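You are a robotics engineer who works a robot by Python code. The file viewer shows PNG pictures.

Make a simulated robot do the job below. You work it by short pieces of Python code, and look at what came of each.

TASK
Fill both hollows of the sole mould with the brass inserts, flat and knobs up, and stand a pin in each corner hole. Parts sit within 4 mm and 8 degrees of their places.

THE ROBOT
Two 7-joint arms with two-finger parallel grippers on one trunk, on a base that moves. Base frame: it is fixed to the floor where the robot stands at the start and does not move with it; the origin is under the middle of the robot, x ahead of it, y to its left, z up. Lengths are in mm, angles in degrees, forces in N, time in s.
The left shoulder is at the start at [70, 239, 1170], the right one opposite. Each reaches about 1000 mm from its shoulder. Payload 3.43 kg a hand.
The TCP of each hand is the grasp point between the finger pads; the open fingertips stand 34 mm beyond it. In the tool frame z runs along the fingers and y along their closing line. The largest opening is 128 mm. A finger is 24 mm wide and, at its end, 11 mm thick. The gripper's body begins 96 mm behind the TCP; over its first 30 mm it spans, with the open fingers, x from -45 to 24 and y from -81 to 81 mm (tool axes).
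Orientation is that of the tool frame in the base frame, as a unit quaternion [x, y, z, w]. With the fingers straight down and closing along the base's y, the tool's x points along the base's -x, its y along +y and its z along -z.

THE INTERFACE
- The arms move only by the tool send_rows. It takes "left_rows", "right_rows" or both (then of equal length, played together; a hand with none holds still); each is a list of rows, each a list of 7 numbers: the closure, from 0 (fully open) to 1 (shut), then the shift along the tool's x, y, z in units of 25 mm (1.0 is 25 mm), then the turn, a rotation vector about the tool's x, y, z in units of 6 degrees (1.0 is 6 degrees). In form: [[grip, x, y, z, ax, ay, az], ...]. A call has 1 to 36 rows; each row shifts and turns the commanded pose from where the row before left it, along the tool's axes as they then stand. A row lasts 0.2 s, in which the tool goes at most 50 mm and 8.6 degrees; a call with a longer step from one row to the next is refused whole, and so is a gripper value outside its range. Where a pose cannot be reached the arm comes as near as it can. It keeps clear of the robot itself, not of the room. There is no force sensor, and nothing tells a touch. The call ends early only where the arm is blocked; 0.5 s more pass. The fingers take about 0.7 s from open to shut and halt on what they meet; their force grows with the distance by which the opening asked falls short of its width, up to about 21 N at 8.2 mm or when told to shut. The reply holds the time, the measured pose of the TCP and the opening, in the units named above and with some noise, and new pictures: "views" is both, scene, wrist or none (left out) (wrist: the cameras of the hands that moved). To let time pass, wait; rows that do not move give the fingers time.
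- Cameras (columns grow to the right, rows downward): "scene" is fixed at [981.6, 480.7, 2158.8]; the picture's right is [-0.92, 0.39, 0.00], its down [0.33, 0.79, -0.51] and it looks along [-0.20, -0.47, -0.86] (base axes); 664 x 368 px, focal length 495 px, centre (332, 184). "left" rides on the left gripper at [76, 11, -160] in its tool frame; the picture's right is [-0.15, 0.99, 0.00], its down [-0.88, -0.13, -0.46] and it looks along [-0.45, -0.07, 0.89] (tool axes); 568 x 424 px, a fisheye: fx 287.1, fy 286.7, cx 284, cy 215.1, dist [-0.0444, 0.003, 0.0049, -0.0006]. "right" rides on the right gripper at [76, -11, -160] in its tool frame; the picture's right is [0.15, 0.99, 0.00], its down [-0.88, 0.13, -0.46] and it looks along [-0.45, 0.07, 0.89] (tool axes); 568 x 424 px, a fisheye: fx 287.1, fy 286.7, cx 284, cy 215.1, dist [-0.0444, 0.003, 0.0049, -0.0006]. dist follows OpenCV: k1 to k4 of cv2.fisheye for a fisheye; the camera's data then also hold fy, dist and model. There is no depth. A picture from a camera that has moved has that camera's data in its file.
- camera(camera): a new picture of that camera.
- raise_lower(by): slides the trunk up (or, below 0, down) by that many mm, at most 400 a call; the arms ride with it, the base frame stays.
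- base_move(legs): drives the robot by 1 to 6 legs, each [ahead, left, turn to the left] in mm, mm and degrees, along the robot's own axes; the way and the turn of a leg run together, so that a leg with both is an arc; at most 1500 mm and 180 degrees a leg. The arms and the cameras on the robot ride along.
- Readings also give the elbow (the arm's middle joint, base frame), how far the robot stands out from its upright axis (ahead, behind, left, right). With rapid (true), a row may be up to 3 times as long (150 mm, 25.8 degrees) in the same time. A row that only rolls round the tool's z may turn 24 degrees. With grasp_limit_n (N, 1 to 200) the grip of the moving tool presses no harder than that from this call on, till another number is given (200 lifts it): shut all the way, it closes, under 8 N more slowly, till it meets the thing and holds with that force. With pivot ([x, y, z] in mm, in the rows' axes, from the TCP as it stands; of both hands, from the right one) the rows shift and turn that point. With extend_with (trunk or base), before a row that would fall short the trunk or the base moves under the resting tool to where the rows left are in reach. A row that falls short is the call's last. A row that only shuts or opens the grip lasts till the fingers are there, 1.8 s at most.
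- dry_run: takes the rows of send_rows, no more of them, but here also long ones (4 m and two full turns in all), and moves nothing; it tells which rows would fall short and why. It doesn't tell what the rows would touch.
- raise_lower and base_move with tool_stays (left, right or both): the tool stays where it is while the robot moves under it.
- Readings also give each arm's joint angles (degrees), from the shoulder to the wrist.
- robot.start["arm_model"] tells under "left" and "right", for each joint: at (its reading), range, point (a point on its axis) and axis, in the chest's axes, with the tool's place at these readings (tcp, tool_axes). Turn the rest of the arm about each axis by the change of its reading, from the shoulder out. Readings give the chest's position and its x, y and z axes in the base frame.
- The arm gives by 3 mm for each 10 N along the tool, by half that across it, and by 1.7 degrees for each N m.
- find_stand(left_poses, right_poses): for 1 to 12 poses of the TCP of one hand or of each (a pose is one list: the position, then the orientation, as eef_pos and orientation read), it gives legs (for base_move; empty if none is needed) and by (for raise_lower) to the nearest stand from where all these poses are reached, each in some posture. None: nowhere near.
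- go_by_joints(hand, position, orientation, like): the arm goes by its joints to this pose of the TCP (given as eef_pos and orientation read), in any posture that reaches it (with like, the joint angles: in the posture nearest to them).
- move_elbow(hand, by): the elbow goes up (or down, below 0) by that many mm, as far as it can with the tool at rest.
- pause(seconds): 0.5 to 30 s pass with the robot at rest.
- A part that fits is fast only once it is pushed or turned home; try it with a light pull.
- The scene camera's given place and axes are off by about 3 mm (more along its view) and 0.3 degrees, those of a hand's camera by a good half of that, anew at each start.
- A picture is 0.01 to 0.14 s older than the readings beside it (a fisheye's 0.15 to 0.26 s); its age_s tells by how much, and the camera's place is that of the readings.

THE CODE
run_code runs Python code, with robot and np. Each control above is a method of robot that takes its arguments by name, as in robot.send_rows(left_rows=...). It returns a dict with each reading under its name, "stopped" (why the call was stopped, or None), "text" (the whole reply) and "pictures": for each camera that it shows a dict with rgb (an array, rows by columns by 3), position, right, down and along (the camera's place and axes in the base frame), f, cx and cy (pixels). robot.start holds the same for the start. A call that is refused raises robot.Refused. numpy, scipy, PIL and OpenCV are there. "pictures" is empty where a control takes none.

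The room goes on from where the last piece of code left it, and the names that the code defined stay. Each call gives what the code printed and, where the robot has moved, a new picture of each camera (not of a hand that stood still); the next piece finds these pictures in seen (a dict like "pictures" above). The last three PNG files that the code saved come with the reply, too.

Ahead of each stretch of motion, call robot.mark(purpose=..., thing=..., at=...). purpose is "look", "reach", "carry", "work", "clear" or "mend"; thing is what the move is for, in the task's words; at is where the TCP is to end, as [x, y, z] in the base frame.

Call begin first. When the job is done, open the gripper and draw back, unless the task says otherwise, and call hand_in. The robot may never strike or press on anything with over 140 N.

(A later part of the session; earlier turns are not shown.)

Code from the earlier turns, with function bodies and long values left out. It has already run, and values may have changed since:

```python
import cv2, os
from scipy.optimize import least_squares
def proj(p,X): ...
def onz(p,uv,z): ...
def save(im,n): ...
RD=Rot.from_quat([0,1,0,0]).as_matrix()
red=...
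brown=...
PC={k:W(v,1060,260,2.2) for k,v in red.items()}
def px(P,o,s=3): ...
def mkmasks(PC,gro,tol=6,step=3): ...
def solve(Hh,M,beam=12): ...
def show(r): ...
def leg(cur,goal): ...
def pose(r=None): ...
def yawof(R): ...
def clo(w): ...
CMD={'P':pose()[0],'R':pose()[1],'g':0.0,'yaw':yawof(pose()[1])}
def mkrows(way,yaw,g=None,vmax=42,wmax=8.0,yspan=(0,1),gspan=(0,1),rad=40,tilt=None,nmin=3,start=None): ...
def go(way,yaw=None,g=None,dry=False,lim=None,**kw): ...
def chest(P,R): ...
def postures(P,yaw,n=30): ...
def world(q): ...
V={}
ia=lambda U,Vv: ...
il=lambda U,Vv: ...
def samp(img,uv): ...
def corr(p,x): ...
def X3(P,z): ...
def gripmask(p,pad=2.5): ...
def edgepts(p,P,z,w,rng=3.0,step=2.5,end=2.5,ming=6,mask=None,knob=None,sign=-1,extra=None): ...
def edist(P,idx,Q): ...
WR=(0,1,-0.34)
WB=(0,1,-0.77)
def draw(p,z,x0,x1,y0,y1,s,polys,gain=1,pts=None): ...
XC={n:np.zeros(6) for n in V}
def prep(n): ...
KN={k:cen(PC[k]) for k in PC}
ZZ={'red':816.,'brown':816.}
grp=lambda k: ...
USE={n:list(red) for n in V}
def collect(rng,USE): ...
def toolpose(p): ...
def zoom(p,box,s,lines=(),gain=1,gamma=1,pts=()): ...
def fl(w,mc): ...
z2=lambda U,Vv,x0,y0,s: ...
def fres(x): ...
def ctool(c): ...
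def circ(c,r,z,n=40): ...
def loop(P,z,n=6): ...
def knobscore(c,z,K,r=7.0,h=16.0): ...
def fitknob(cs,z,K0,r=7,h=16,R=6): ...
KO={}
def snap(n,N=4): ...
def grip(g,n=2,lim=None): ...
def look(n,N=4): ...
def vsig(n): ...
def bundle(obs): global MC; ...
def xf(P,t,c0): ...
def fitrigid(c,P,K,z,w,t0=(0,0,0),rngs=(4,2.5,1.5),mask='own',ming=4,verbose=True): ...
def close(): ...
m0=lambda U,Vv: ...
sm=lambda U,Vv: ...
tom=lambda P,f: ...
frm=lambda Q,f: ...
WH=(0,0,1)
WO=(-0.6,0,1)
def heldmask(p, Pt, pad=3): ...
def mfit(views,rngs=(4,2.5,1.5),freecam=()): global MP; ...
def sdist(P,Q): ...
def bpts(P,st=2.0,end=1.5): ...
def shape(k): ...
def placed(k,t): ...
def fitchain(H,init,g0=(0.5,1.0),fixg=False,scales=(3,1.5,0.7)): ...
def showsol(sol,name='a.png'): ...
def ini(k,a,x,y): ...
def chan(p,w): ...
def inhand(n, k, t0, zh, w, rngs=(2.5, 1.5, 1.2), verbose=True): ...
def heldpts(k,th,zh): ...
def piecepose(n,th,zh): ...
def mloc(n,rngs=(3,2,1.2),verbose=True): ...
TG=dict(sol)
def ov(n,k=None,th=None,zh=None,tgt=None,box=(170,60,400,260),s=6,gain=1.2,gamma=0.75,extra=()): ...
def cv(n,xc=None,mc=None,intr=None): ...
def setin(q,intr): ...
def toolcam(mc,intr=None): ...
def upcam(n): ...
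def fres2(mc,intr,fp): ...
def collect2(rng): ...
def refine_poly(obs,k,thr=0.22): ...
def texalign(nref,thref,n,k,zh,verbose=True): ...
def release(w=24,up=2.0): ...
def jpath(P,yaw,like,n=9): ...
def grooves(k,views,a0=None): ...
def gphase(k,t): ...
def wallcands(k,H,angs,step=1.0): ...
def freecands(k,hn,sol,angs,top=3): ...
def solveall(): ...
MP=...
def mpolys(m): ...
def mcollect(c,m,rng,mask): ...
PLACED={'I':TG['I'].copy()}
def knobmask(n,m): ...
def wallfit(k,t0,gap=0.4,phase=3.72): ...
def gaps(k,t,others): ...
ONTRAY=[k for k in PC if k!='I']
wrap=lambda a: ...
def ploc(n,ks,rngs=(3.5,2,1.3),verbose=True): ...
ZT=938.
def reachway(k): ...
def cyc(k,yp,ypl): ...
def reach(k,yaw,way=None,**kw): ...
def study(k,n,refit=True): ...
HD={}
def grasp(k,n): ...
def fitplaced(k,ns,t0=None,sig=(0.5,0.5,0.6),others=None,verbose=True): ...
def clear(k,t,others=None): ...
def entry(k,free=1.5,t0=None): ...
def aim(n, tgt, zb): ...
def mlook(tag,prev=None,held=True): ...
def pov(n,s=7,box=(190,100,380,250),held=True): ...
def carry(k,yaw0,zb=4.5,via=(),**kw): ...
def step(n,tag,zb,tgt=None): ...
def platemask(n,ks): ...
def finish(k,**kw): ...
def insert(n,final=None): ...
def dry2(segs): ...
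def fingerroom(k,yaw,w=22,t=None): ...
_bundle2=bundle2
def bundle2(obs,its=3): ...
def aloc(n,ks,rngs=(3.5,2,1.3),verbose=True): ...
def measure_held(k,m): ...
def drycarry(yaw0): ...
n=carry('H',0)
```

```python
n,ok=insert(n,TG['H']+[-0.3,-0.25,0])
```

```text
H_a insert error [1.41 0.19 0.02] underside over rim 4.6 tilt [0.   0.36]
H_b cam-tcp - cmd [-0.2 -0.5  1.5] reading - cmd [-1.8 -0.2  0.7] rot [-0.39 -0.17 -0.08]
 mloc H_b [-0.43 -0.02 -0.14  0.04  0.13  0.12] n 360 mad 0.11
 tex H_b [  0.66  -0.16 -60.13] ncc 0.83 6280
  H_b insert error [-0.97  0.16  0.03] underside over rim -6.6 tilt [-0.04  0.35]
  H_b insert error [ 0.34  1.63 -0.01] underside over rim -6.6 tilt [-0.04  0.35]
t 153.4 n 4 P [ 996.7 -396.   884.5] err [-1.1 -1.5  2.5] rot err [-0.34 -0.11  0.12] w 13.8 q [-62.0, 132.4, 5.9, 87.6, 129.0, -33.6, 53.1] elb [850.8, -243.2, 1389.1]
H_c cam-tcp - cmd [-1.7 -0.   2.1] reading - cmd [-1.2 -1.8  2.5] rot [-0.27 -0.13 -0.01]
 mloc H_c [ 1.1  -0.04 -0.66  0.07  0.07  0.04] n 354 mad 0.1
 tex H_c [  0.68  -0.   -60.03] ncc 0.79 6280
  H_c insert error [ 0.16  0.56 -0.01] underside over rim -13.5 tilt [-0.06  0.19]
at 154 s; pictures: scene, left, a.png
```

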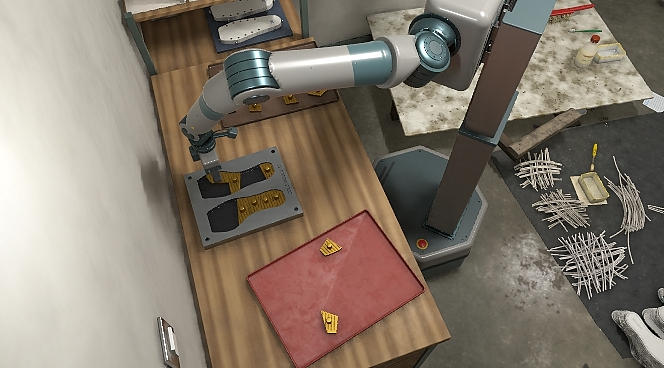

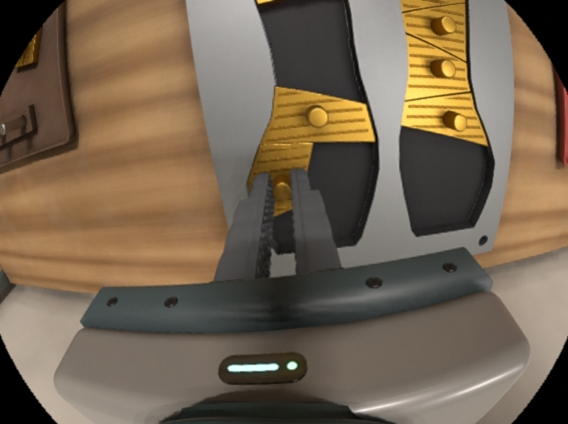

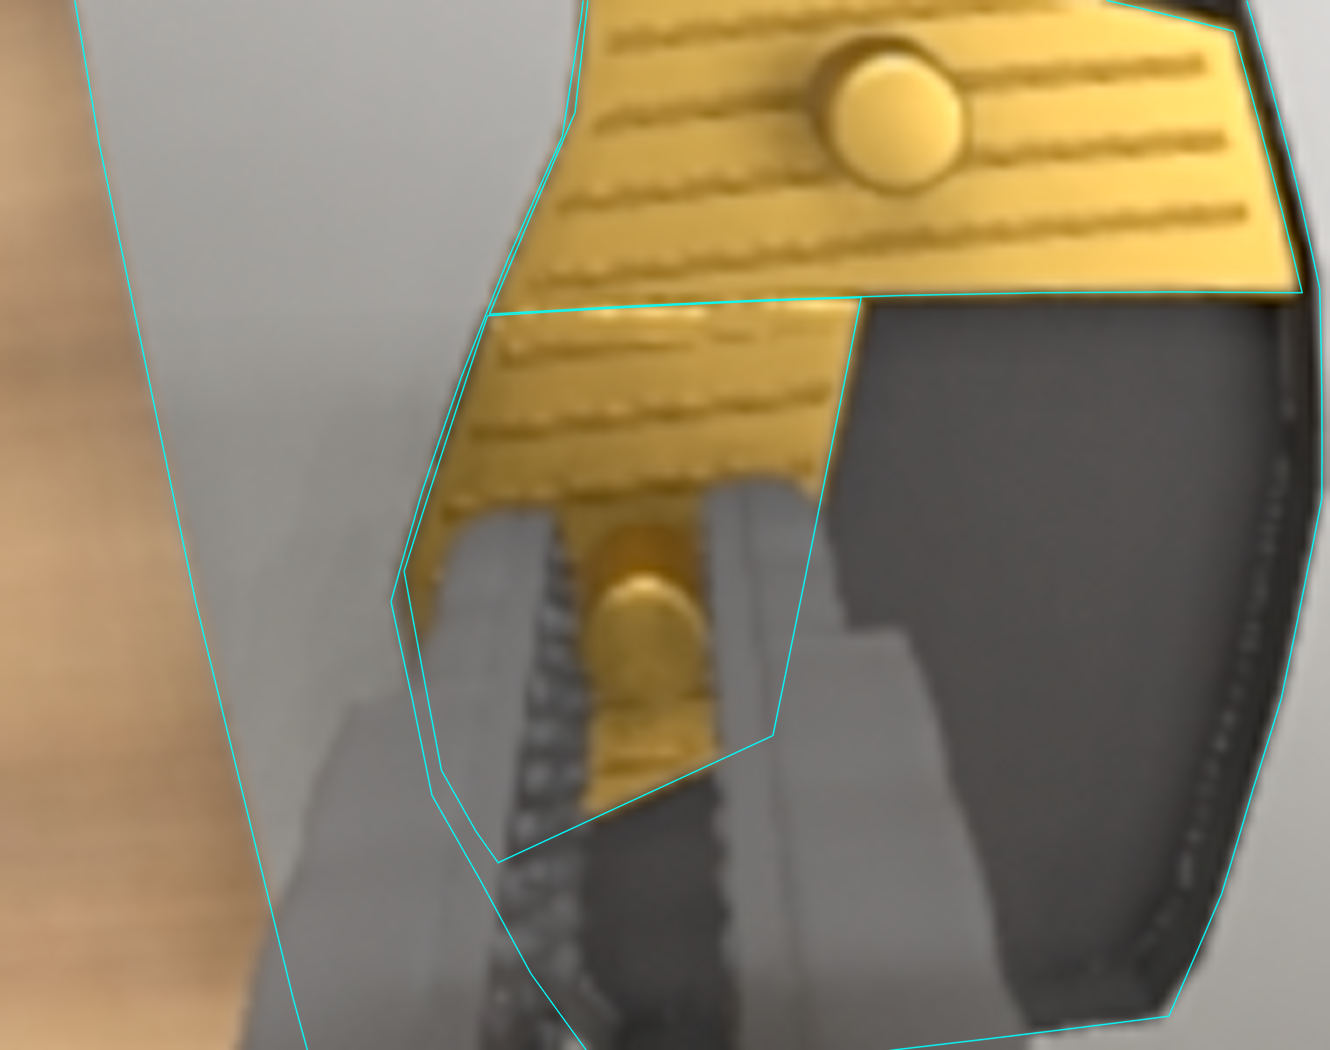

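```python
finish('H',w=21)
print('C',end=' ');cyc('C',-24,0)
n=reach('C',-24);aloc(n,USE[n]);study('C',n)
```

```text
w 21.0 None
t 155.8 n 4 P [ 996.8 -396.   939.2] err [-1.  -1.5  1.2] rot err [-0.23 -0.23  0.12] w 21.0 q [-53.5, 132.0, 3.7, 90.7, 128.2, -38.4, 54.1] elb [842.7, -222.7, 1427.9]
H_d cam-tcp - cmd [-2.9 -1.   1.6] reading - cmd [-1.  -1.5  1.3] rot [-0.19 -0.19 -0.14]
 mloc H_d [ 1.87 -0.2  -0.66  0.03  0.19  0.16] n 440 mad 0.11
 placed H [ 997.08 -394.52  -61.18] vs [ 997.24 -394.53  -61.02] n 24 mad 0.1
C [12, 24] every row is in reach
t 160.7 n 19 P [850.3 149.4 902.4] err [1.  0.7 0. ] rot err [ 0.02  0.11 -0.24] w 31.8 q [37.7, 118.7, -107.4, 92.3, 132.7, -30.6, -30.1] elb [662.7, 107.3, 1416.6]
C_h cam-tcp - cmd [1.1 1.8 0.4] reading - cmd [ 1.3  0.4 -0.1] rot [-0.01 -0.11 -0.25]
 ploc C_h [-0.16 -0.89  0.79  0.05 -0.01  0.05] n 94 mad 0.17 ['C', 'F']
 aloc C_h [-0.16 -0.89  0.79  0.05 -0.01  0.05] sd z 0.47 n 94 mad 0.17 ['C', 'F']
cost 547 n 12014 z [832.53 833.19 847.03] +- [ 0.82 30.    0.83] rel 0.25 MC [-0.57  1.16 -0.83 -0.05 -0.22 -0.11] IN [1.19 0.28 0.47]
cost 523 n 12003 z [832.52 833.19 847.02] +- [ 0.82 30.    0.83] rel 0.25 MC [-0.57  1.16 -0.84 -0.05 -0.22 -0.11] IN [1.2  0.28 0.47]
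knob [848.61 149.07] [-0.2  0.1] ['start', 'I0', 'I1', 'I4', 'B_g', 'E_h', 'E_g', 'C_h']
C [ 993.82 -351.51   23.77] wall gap [0.19 0.3  0.42 0.49] (np.float64(3.72), np.float64(-0.05))
{'A': [0.04, 0.1, 0.14], 'H': [0.96, 1.02, 1.07]}
at 161 s; pictures: scene, left, b.png, a.png
```

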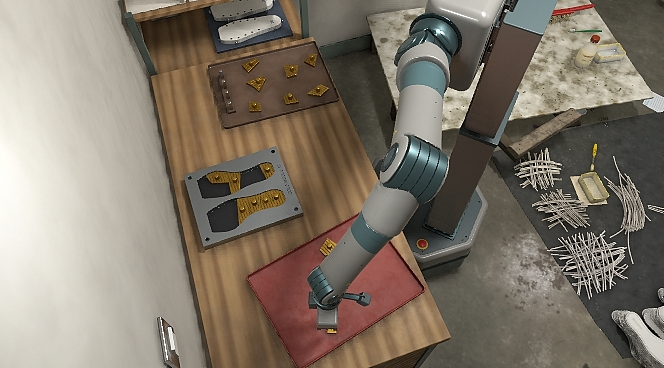

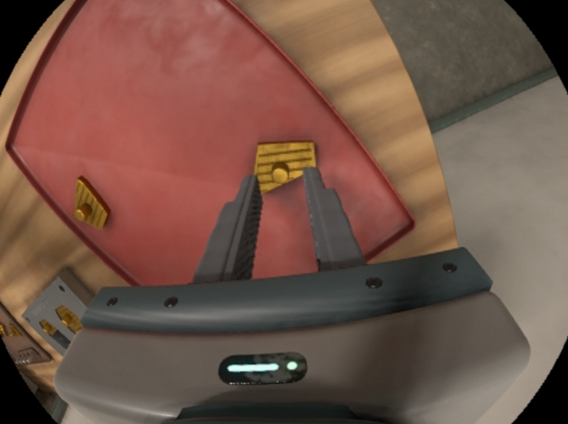

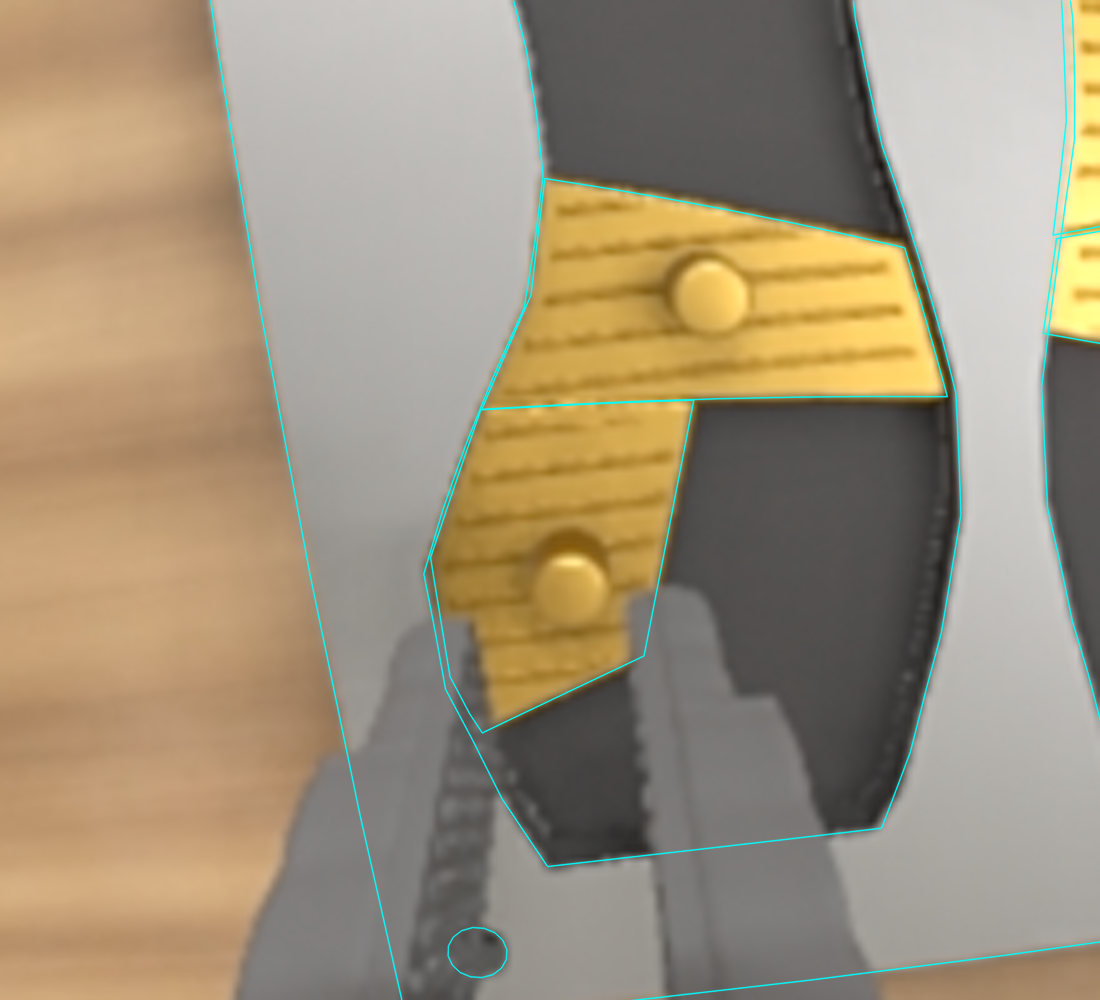

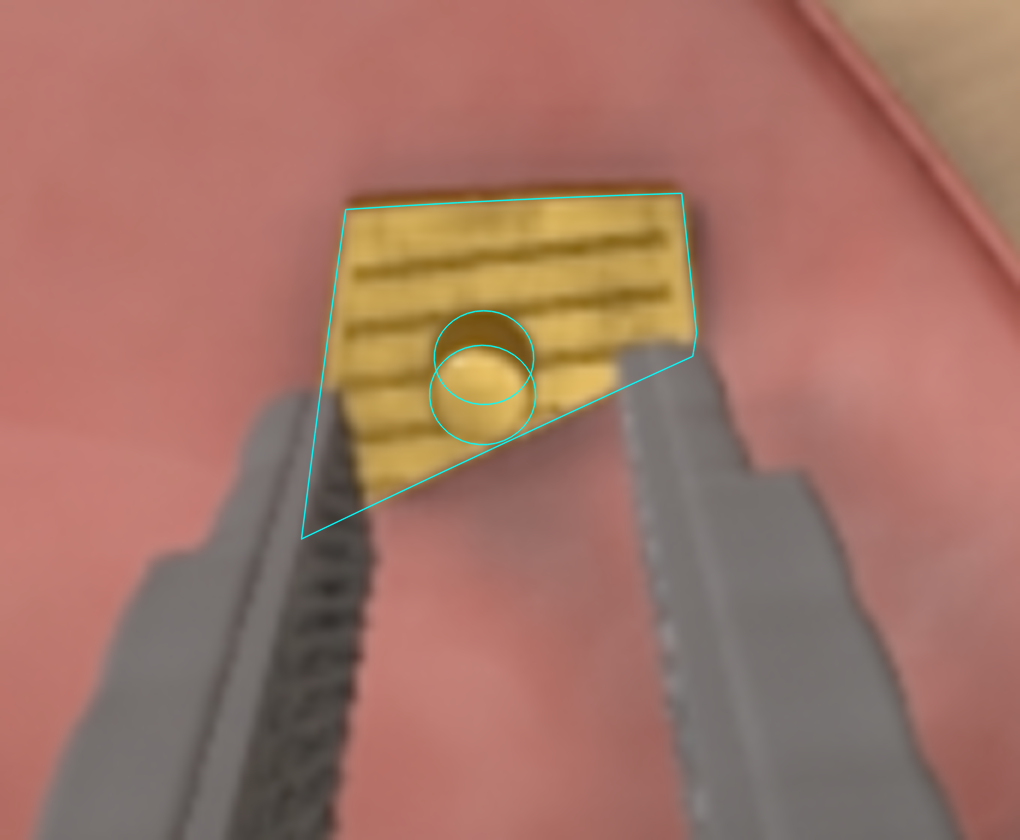

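```python
ZG=40.7
def refresh(ks,ns):
    for n_ in ns:
        if 'mask3' in V[n_]: V[n_]['m2']=V[n_]['mask2'];V[n_]['mask2']=V[n_]['mask3']
    for k in ks: PLACED[k]=fitplaced(k,ns)
    for n_ in ns:
        if 'mask3' in V[n_]: V[n_]['mask2']=V[n_]['m2']
refresh('AH',['H_d'])
grasp('C',n);os.replace('a.png','b.png')
HD['entry']=entry('C')
assert drycarry(0)
n=carry('C',0)
assert np.abs(HD['err']).max()<2.5 and np.abs(HD['tex'])[:2].max()<0.8
n,ok=insert(n,TG['C']+[-0.1,-0.1,0])
```

```text
placed A [ 948.5  -362.89  177.06] vs [ 949.08 -363.05  177.17] n 47 mad 0.08
 placed H [ 996.64 -394.74  -61.28] vs [ 997.07 -394.51  -61.19] n 24 mad 0.11
off [1.1 1.3 0.7] move [ -1.8  -0.9 -29.8]
t 162.6 n 4 P [848.6 148.6 871.4] err [ 1.1  0.8 -1.1] rot err [ 0.02  0.11 -0.24] w 31.8 q [38.0, 115.4, -110.4, 91.1, 134.4, -27.3, -31.1] elb [674.9, 104.6, 1394.8]
w 13.8 None 163.3
C_g cam-tcp - cmd [1.7 0.2 0.2] reading - cmd [ 1.3  0.8 -1. ] rot [ 0.03  0.17 -0.24]
 aloc C_g [-0.06  0.49  0.52  0.05  0.    0.02] sd z 0.46 n 80 mad 0.22 ['F', 'C']
 aloc C_g [-0.28 -1.52 -1.25  0.05  0.01  0.02] sd z 0.93 n 51 mad 0.19 ['F']
 rigid [-0.64 -0.03 23.6 ] n 37 mean -0.01 mad 0.09
before closing [ -0.56   0.16 -40.65] 24.21 tilt [ 0.17 -0.08]
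  nominal [ 993.82 -351.51   23.77] {'wall': 0.17, 'A': 0.55, 'H': 1.26}
  entry [ 995.32 -352.27   23.98] {'wall': 0.81, 'A': 2.02, 'H': 0.95}
22 every row is in reach
t 168.5 n 21 P [ 996.5 -353.7  901.4] err [-1.  -2.4  1.9] rot err [-0.23 -0.   -0.38] w 13.7 q [-56.2, 127.6, 2.3, 90.6, 125.2, -35.0, 53.1] elb [848.5, -196.4, 1401.0]
C_a cam-tcp - cmd [-0.2 -2.   1.1] reading - cmd [-0.9 -2.5  1.8] rot [-0.23  0.04 -0.36]
 mloc C_a [ 0.29  1.38 -0.47 -0.06  0.04 -0.09] n 370 mad 0.1
 tex C_a [-0.16 -0.03 23.73] ncc 0.83 4116
  C_a insert error [ 1.42 -0.18 -0.45] underside over rim 4.4 tilt [0.08 0.29]
  C_a insert error [ 1.42 -0.18 -0.45] underside over rim 4.4 tilt [0.08 0.29]
C_b cam-tcp - cmd [-0.8 -1.3  1.5] reading - cmd [-0.7 -2.1  1.4] rot [-0.17  0.07 -0.44]
 mloc C_b [ 0.61  1.45 -0.02 -0.07  0.06  0.04] n 350 mad 0.11
 tex C_b [-0.18 -0.06 23.64] ncc 0.83 4116
  C_b insert error [-0.33  0.91  0.05] underside over rim -6.2 tilt [0.13 0.24]
  C_b insert error [1.27 0.25 0.25] underside over rim -6.2 tilt [0.13 0.24]
t 172.4 n 4 P [ 994.  -352.4  881.8] err [-0.8 -1.   1.2] rot err [-0.23 -0.   -0.23] w 13.7 q [-59.0, 127.8, 3.2, 90.2, 124.8, -33.2, 54.1] elb [852.6, -202.1, 1389.7]
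C_c cam-tcp - cmd [-0.7 -1.2  3.4] reading - cmd [-1.  -1.2  0.7] rot [-0.11  0.07 -0.1 ]
 mloc C_c [ 0.32  1.18 -1.61 -0.1   0.01 -0.08] n 340 mad 0.11
 tex C_c [-0.17 -0.01 23.59] ncc 0.83 4116
  C_c insert error [-0.05 -0.33  0.22] underside over rim -13.3 tilt [0.08 0.21]
at 173 s; pictures: scene, left, b.png, a.png
```

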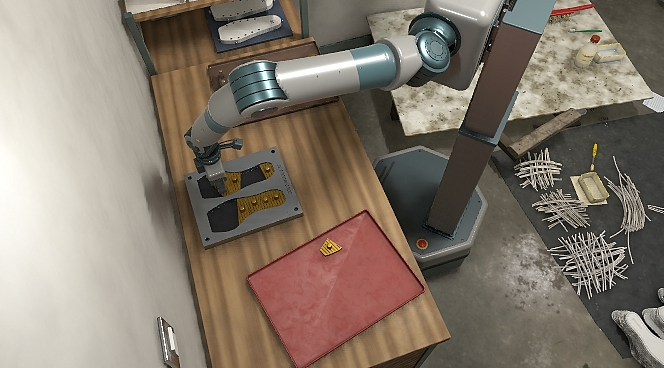

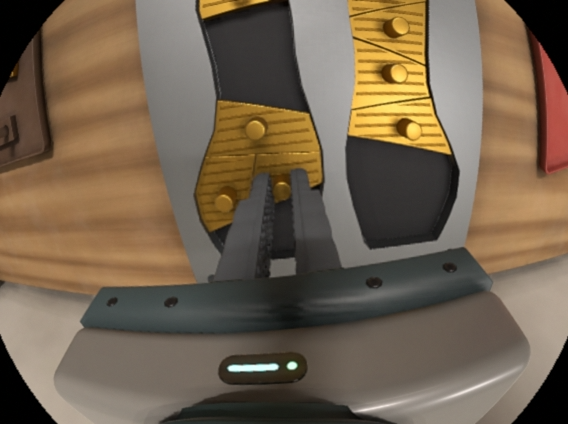

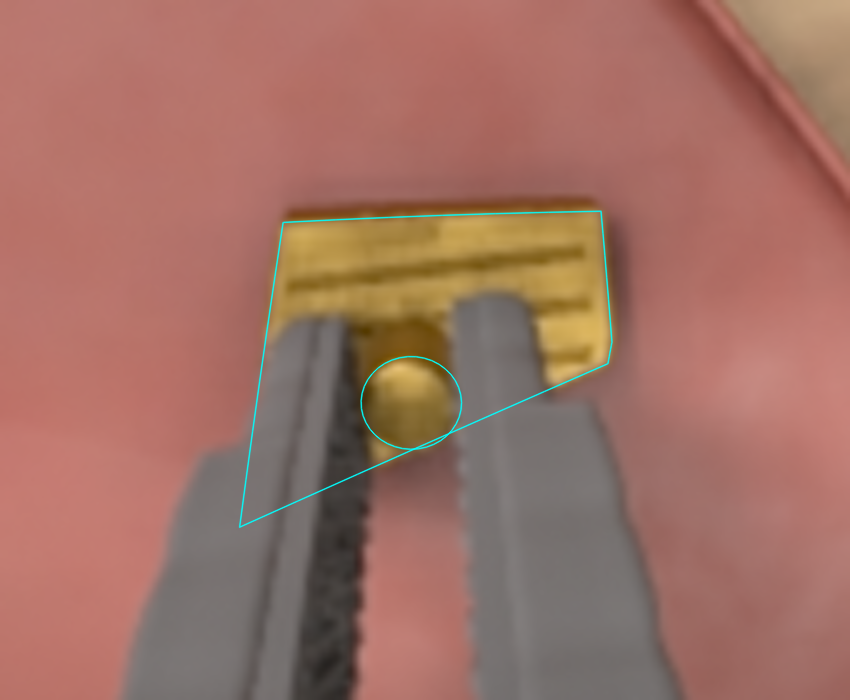

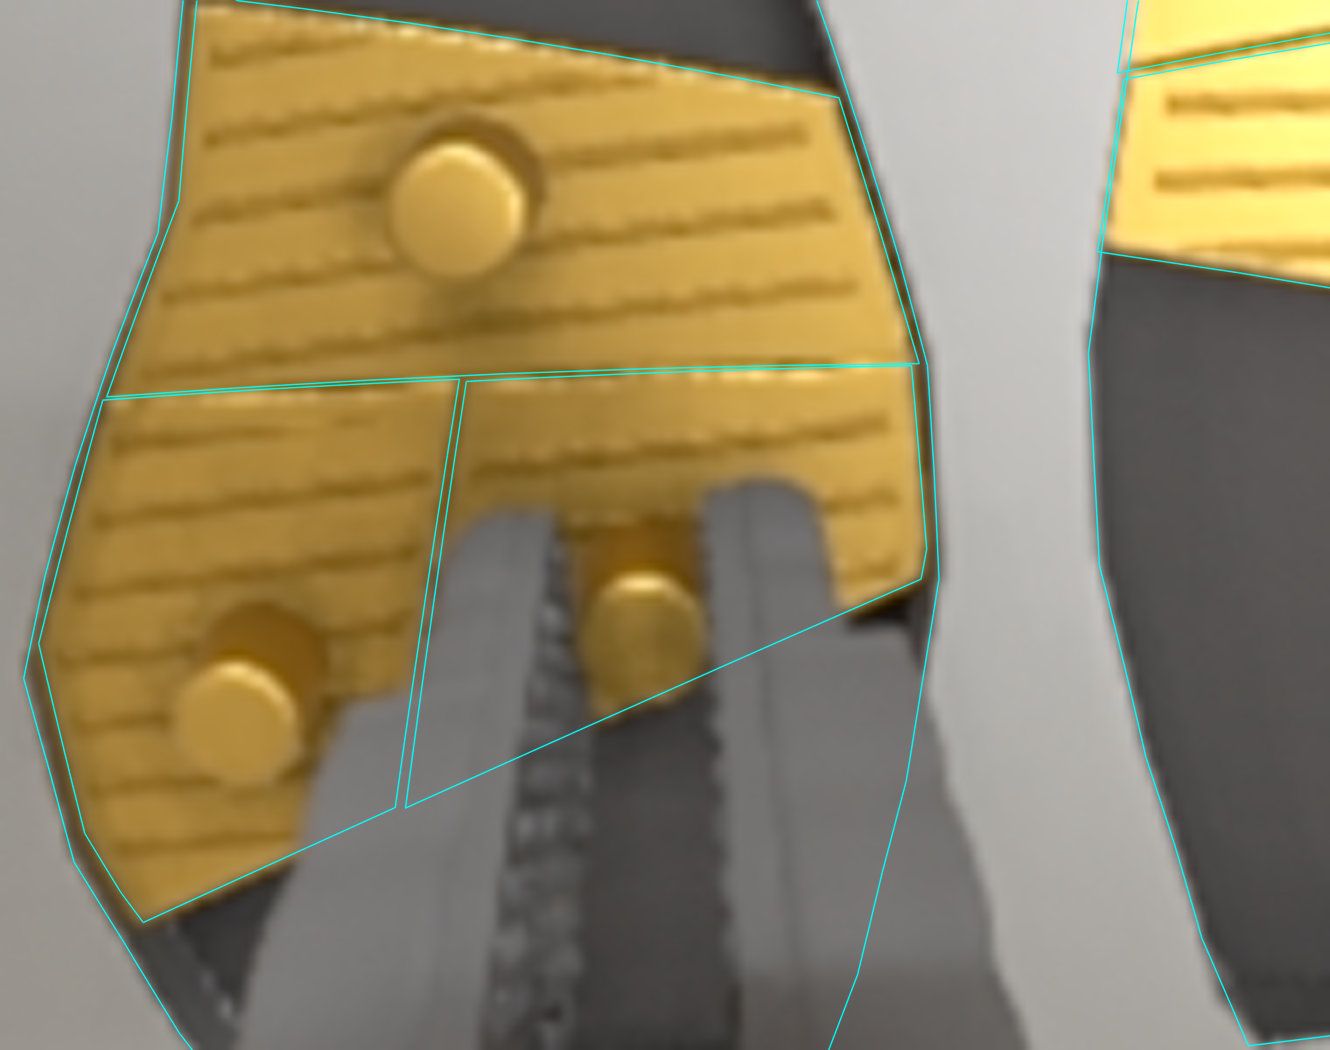

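```python
finish('C')
print({y:fingerroom('F',y,21)[0] for y in range(-90,91,15)})
for ypl in(0,-30,-60,30): print(ypl,end=' ');cyc('F',ypl+20.4,ypl)
```

```text
w 21.8 None
t 175.2 n 5 P [ 992.9 -353.6  939.1] err [-1.9 -2.2  1.1] rot err [-0.12  0.11 -0.23] w 21.8 q [-49.3, 128.0, -0.7, 93.2, 125.6, -38.1, 53.6] elb [837.8, -185.4, 1427.9]
C_d cam-tcp - cmd [-0.7 -0.3  0.5] reading - cmd [-1.5 -2.4  1.3] rot [ 0.01  0.16 -0.16]
 mloc C_d [ 0.75  0.59  0.32 -0.11  0.12 -0.03] n 417 mad 0.12
 placed C [ 993.41 -352.02   24.12] vs [ 993.68 -351.94   24.  ] n 6 mad 0.1
{-90: 1.6, -75: -1.5, -60: -3.1, -45: -3.7, -30: -2.6, -15: -1.8, 0: -3.2, 15: -3.6, 30: -2.4, 45: 0.5, 60: 1.8, 75: 2.7, 90: 1.6}
0 [9, 17] every row is in reach
-30 [9, 17] every row is in reach
-60 [9, 17] every row is in reach
30 [9, 17] every row is in reach
at 176 s; pictures: scene, left, b.png
```

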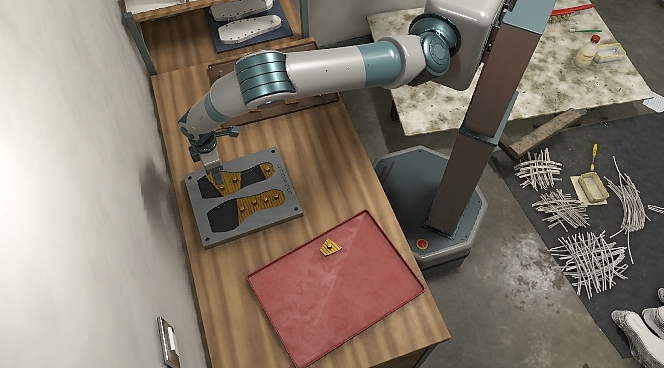

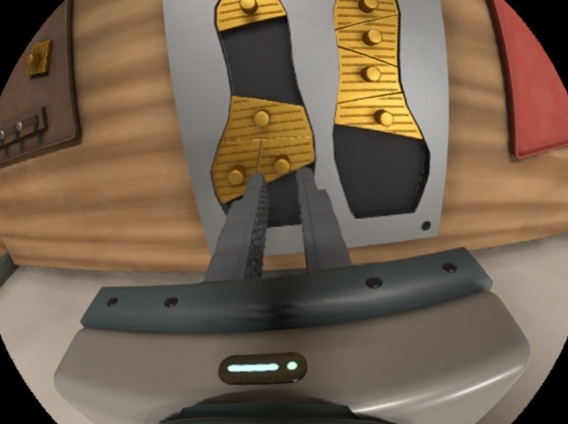

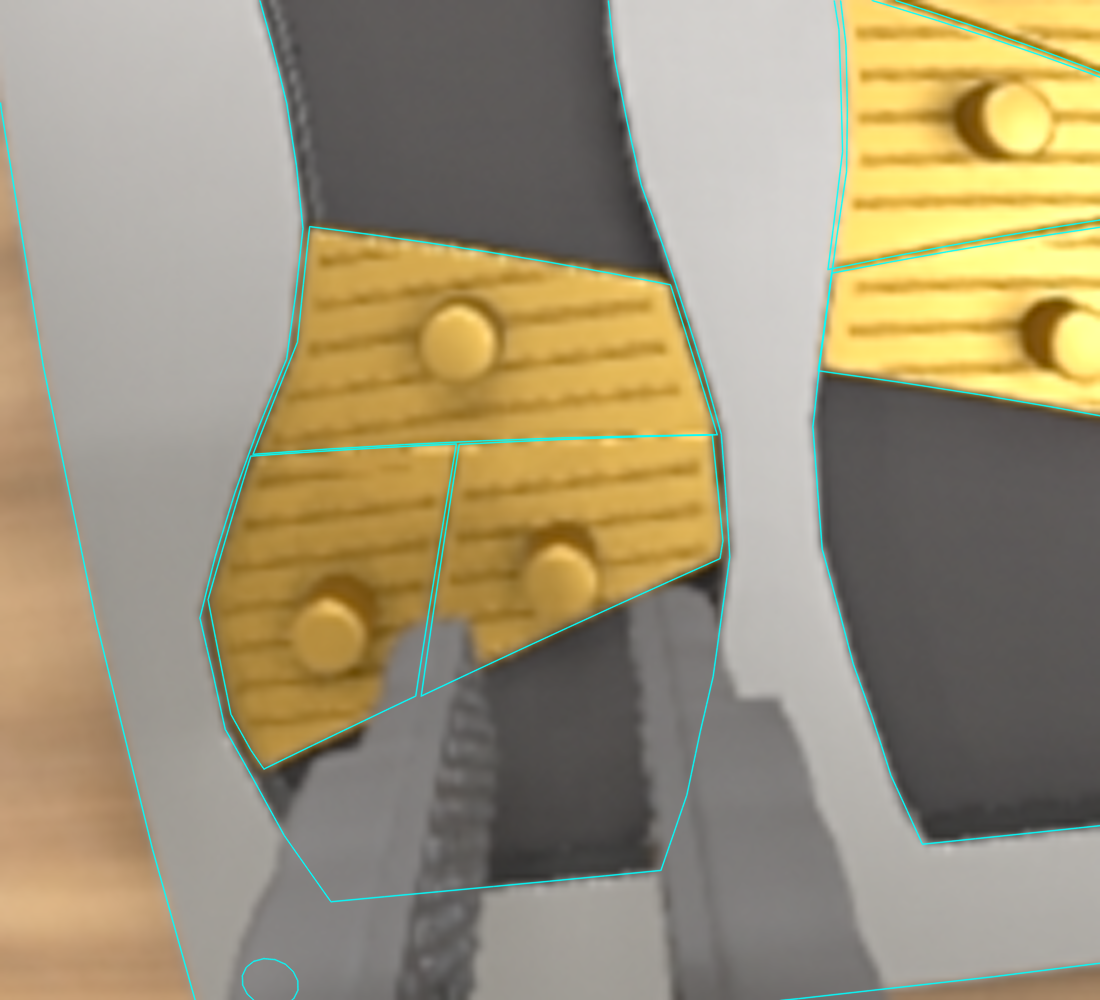

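```python
print(fingerroom('F',-97,21));cyc('F',-76.6,-97)
n=reach('F',-76.6);aloc(n,USE[n]);study('F',n)
```

```text
(3.6, 47.5)
[9, 17] every row is in reach
t 178.9 n 14 P [761.8 -49.8 903.1] err [-0.9 -0.2 -0.7] rot err [ 0.25 -0.05 -0.16] w 32.0 q [2.8, 120.2, -78.9, 128.6, 58.6, -14.6, 11.2] elb [731.9, 17.2, 1468.5]
F_h cam-tcp - cmd [-0.4 -1.1 -0.2] reading - cmd [-0.9 -0.4 -0.8] rot [ 0.19  0.07 -0.15]
 ploc F_h [ 0.5   0.86  0.81  0.   -0.01 -0.  ] n 47 mad 0.12 ['F']
 aloc F_h [ 0.5   0.86  0.81  0.   -0.01 -0.  ] sd z 0.79 n 47 mad 0.12 ['F']
cost 560 n 12308 z [832.56 833.19 847.06] +- [ 0.81 30.    0.83] rel 0.24 MC [-0.54  1.17 -0.9  -0.05 -0.22 -0.11] IN [1.23 0.28 0.47]
cost 537 n 12319 z [832.56 833.19 847.06] +- [ 0.81 30.    0.83] rel 0.24 MC [-0.54  1.17 -0.91 -0.05 -0.22 -0.11] IN [1.25 0.28 0.48]
knob [763.7  -48.59] [ 0.  -0.2] ['start', 'I0', 'M0', 'B_h', 'B_g', 'B_d', 'D_h', 'D_g', 'D_d', 'G_g', 'H_h', 'H_g', 'F_h']
F [1035.26 -230.98  -20.51] wall gap [0.13 0.23 0.34 0.48] (np.float64(3.43), np.float64(-0.03))
{}
at 179 s; pictures: scene, left, a.png
```

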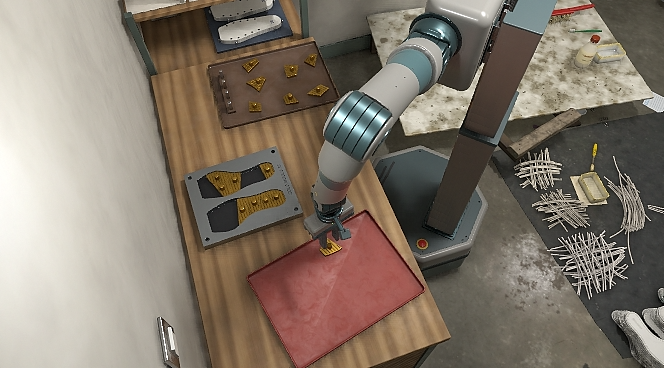

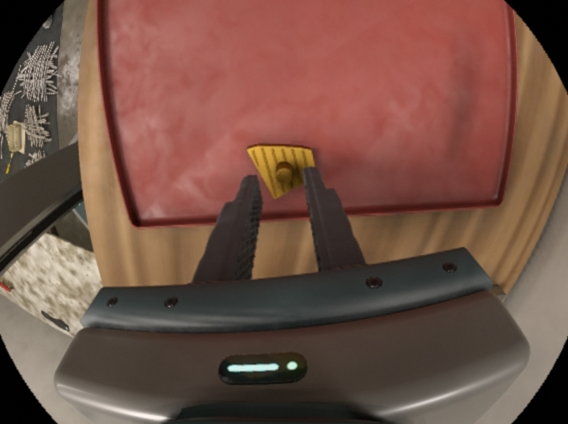

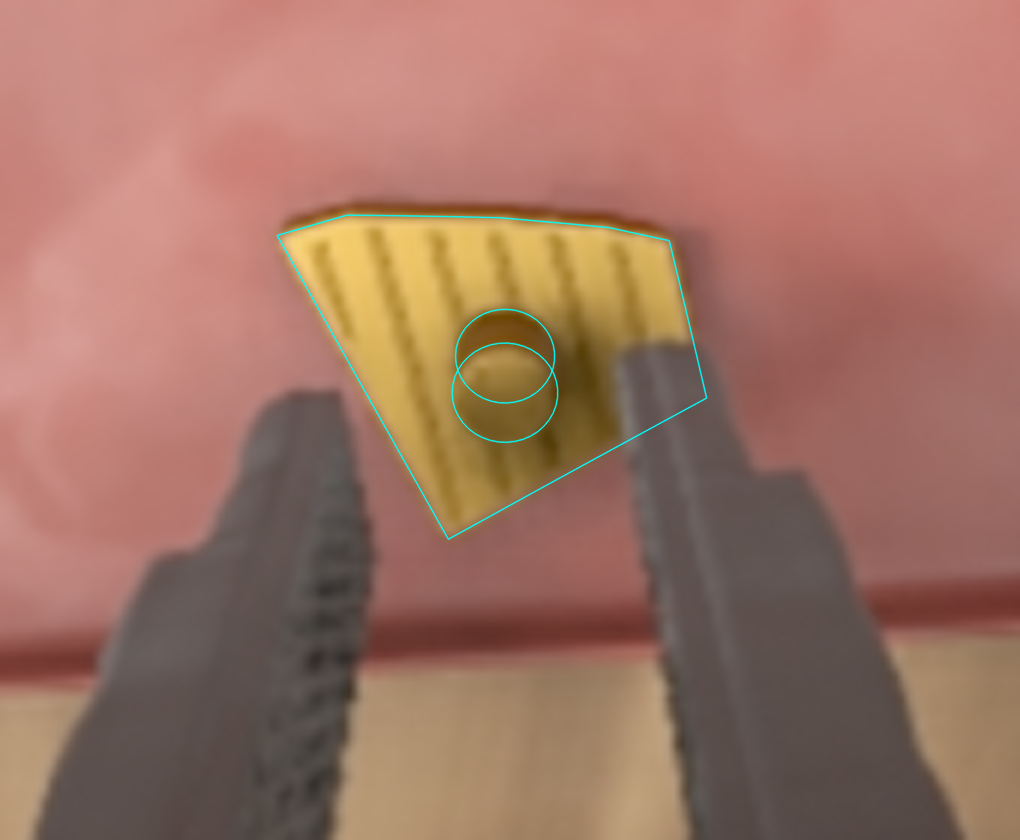

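```python
sc_=cv('scene')
print('bench back edge',[onz(sc_,np.array(uv),822).round().tolist() for uv in[(208,360),(190,270),(171,178),(151,77)]])
grasp('F',n);os.replace('a.png','b.png')
HD['entry']=entry('F')
assert drycarry(-97)
n=carry('F',-97)
assert np.abs(HD['err']).max()<2.5 and np.abs(HD['tex'])[:2].max()<0.8
n,ok=insert(n,TG['F']+[0.25,0.25,0])
```

```text
bench back edge [[1174.0, 117.0, 822.0], [1154.0, -142.0, 822.0], [1130.0, -465.0, 822.0], [1095.0, -913.0, 822.0]]
off [ 0.  -0.5  0.1] move [  1.    1.5 -30.6]
t 180.7 n 4 P [763.2 -50.5 873.7] err [-0.5 -2.4  0.5] rot err [ 0.25 -0.05 -0.08] w 32.0 q [6.0, 115.6, -81.2, 126.3, 54.8, -17.2, 13.6] elb [736.6, 35.0, 1436.3]
w 13.9 None 181.5
F_g cam-tcp - cmd [-1.6 -0.8  1.8] reading - cmd [ 0.3 -1.9  1.6] rot [ 0.18  0.13 -0.23]
 aloc F_g [ 1.84  0.24  0.42 -0.   -0.03  0.  ] sd z 0.83 n 28 mad 0.13 ['F']
 rigid [-0.06 -0.18 76.92] n 34 mean -0.02 mad 0.1
before closing [ -0.03  -0.21 -42.91] 76.82 tilt [ 0.1  -0.18]
  nominal [1035.26 -230.98  -20.51] {'wall': 0.11}
  entry [1034.12 -231.97  -20.39] {'wall': 1.17}
15 every row is in reach
t 185.4 n 14 P [1032.3 -233.7  901.5] err [-2.3 -1.7 -0.3] rot err [-0.15  0.17 -0.39] w 13.9 q [-59.7, 140.2, -31.0, 84.9, 20.2, 29.8, 66.5] elb [843.0, -270.3, 1415.6]
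F_a cam-tcp - cmd [-0.9 -0.6  1.4] reading - cmd [-2.3 -1.5 -0.4] rot [-0.27  0.26 -0.44]
 mloc F_a [ 0.15 -0.22 -1.19 -0.05  0.06  0.03] n 278 mad 0.1
 tex F_a [-0.02 -0.05 77.04] ncc 0.97 3824
  F_a insert error [-0.88 -1.12 -0.41] underside over rim 4.1 tilt [0.32 0.32]
  F_a insert error [-0.88 -1.12 -0.41] underside over rim 4.1 tilt [0.32 0.32]
F_b cam-tcp - cmd [-0.7 -1.6  1.6] reading - cmd [-2.  -2.3  0.5] rot [-0.16  0.3  -0.32]
 mloc F_b [ 0.35  0.56 -0.67 -0.13  0.04 -0.  ] n 251 mad 0.11
 tex F_b [-0.01 -0.07 77.01] ncc 0.97 3824
  F_b insert error [ 0.47 -0.42  0.09] underside over rim -6.1 tilt [0.35 0.29]
  F_b insert error [-0.92 -1.65  0.21] underside over rim -6.1 tilt [0.35 0.29]
t 189.4 n 4 P [1034.5 -230.6  883.9] err [-1.9 -1.4  0.8] rot err [-0.31  0.18 -0.03] w 13.9 q [-59.6, 135.1, -25.0, 83.1, 5.6, 28.2, 77.9] elb [847.9, -239.1, 1404.1]
F_c cam-tcp - cmd [-0.6 -1.6  1.2] reading - cmd [-1.9 -1.4  0.8] rot [-0.32  0.3  -0.05]
 mloc F_c [ 0.53  0.35  0.06 -0.1   0.1  -0.02] n 249 mad 0.12
 tex F_c [-0.12 -0.03 77.1 ] ncc 0.95 3824
  F_c insert error [ 0.04 -0.24  0.25] underside over rim -13.4 tilt [0.4  0.42]
at 190 s; pictures: scene, left, b.png, a.png
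```

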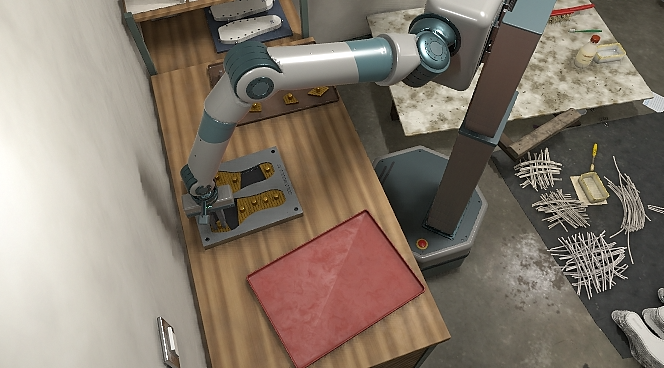

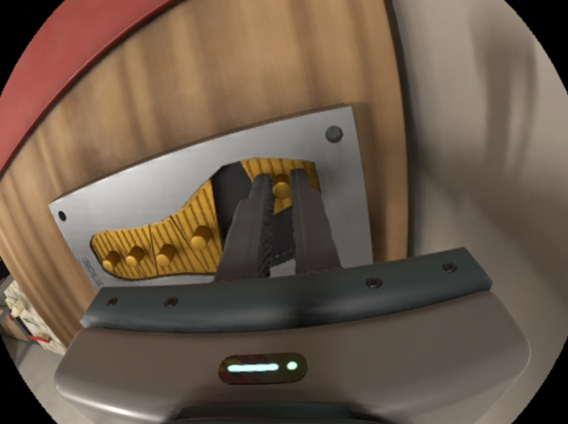

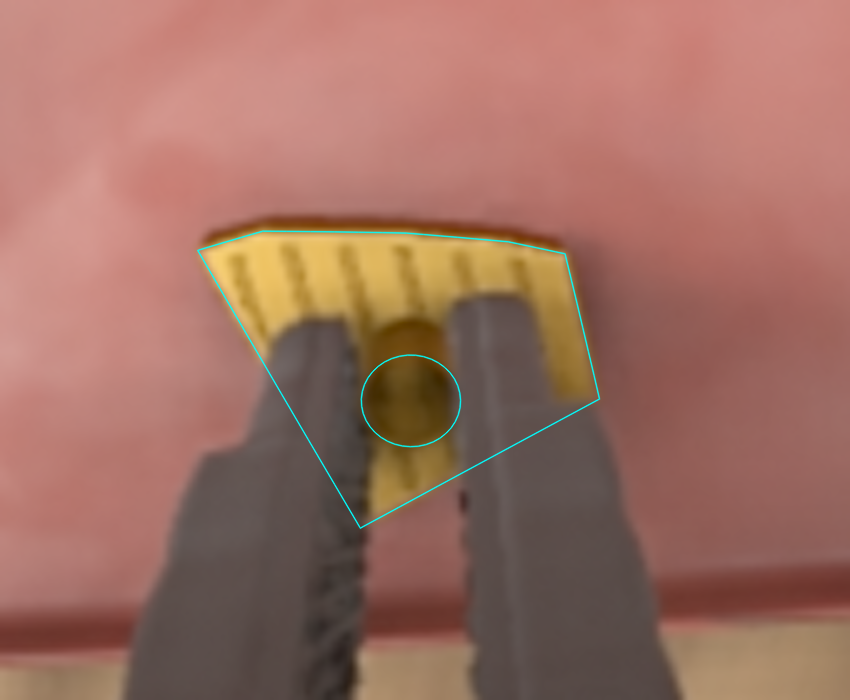

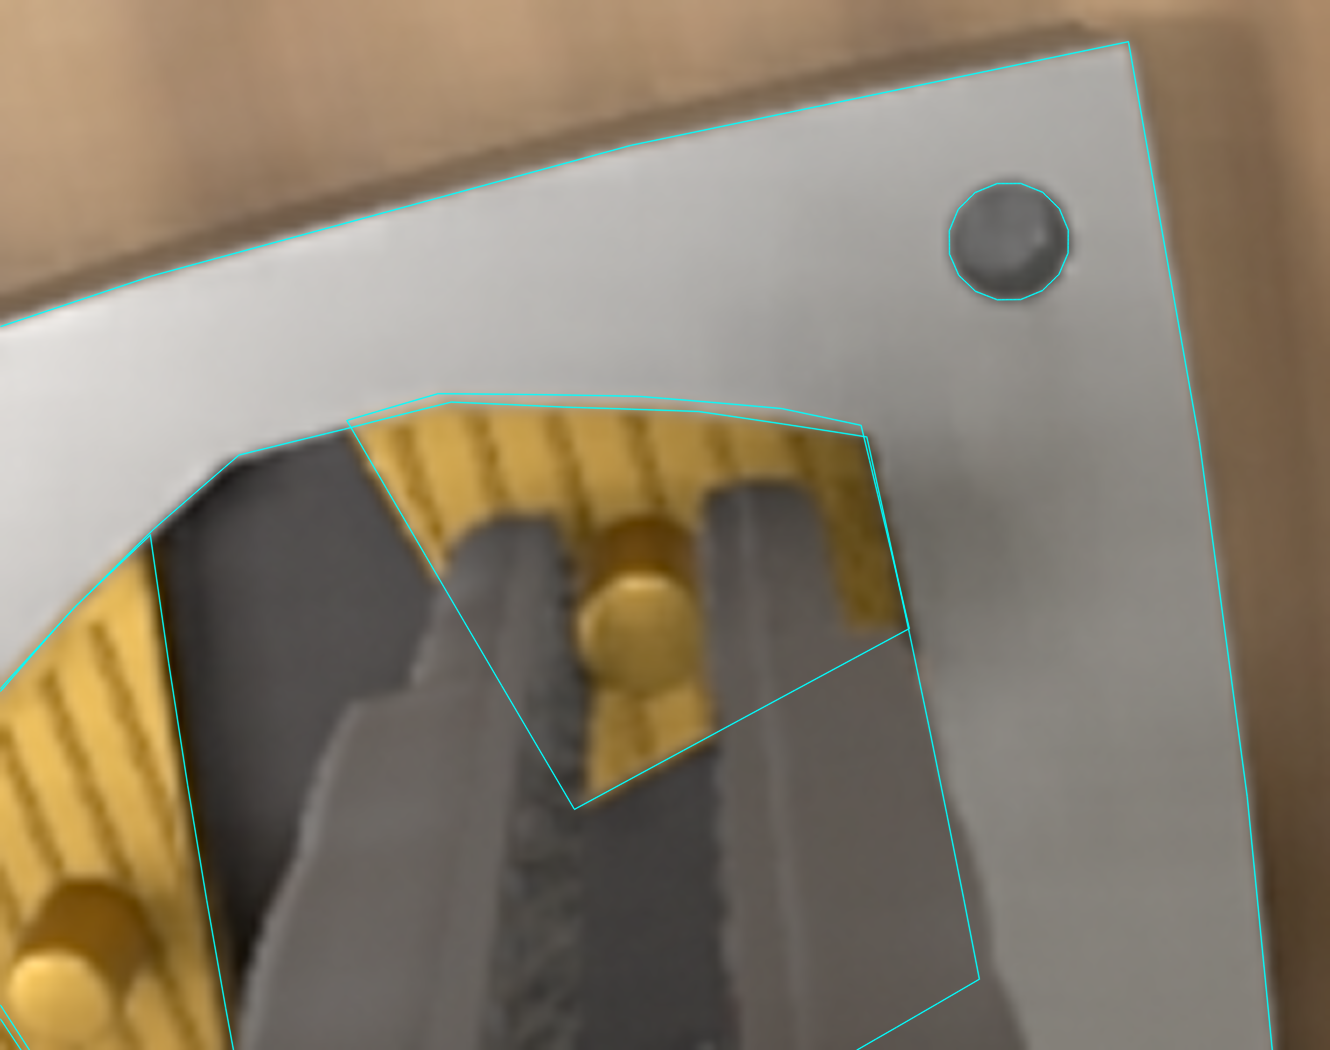

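```python
finish('F',w=21)
x,y,z=CMD['P']
for k in brown: print(k,KN[k].round(),TG[k].round())
dry2([([(x-20,y-60,975),(760,-600,990)],-80,{}),([(*KN['L'],930),(*KN['L'],875)],-80,{}),([(*KN['L'],938),(876,-362,938),(876,-362,880)],-180,{})])
dry2([([(x-20,y-60,975),(760,-600,990)],-80,{}),([(885,-790,950),(885,-790,900)],-80,{}),([(885,-790,960),(1075,-427,960),(1075,-427,900)],0,{})])
dry2([([(x-20,y-60,975),(760,-600,990)],-80,{}),([(*KN['P'],930),(*KN['P'],875)],-80,{}),([(*KN['O'],938),(*KN['O'],875)],-80,{})])
```

```text
w 21.0 None
t 192.3 n 4 P [1034.8 -230.4  938.6] err [-1.6 -1.2  0.6] rot err [ 0.01  0.16 -0.11] w 21.0 q [-50.9, 136.5, -29.0, 86.2, -0.7, 31.0, 82.9] elb [832.3, -230.7, 1449.8]
F_d cam-tcp - cmd [-0.6  0.1  1.6] reading - cmd [-1.7 -1.1  0.4] rot [ 0.15  0.11 -0.08]
 mloc F_d [ 0.18 -0.24 -0.68 -0.02  0.07  0.02] n 296 mad 0.11
 placed F [1035.22 -230.97  -20.23] vs [1035.55 -230.97  -20.26] n 21 mad 0.06
J [ 797. -631.] [1041. -272.  123.]
K [ 754. -729.] [ 912. -350.  314.]
L [ 748. -821.] [ 875. -362.  261.]
M [ 674. -615.] [1037. -390.    3.]
N [ 623. -739.] [ 994. -281.  282.]
O [ 566. -612.] [1030. -350.  143.]
P [ 534. -759.] [ 998. -235.  221.]
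[9, 15, 26] left hand would fall short: row 6, 7, 8, 9, 10, 11, 12, 13, 14, 15, 16, 17, 18, 19, 20 (row 6: joint 2, 7 at its end (1 is at the shoulder); short by 20.0 mm and 1.0 degrees; another posture of the arm reaches the last pose; with extend_with the robot looks for a place from which the rows are in reach)
[9, 14, 24] left hand would fall short: row 6, 7, 8, 9, 10, 11, 12, 13, 14, 15, 16, 17, 18, 19, 20, 21, 22, 23, 24 (row 6: joint 2, 7 at its end (1 is at the shoulder); short by 20.0 mm and 1.0 degrees; another posture of the arm reaches the last pose; with extend_with the robot looks for a place from which the rows are in reach)
[9, 16, 20] left hand would fall short: row 6, 7, 8, 9, 10, 11, 12, 13, 14, 15, 16, 17, 18, 19, 20 (row 6: joint 2, 7 at its end (1 is at the shoulder); short by 20.0 mm and 1.0 degrees; another posture of the arm reaches the last pose; with extend_with the robot looks for a place from which the rows are in reach)
at 193 s; pictures: scene, left, b.png
```

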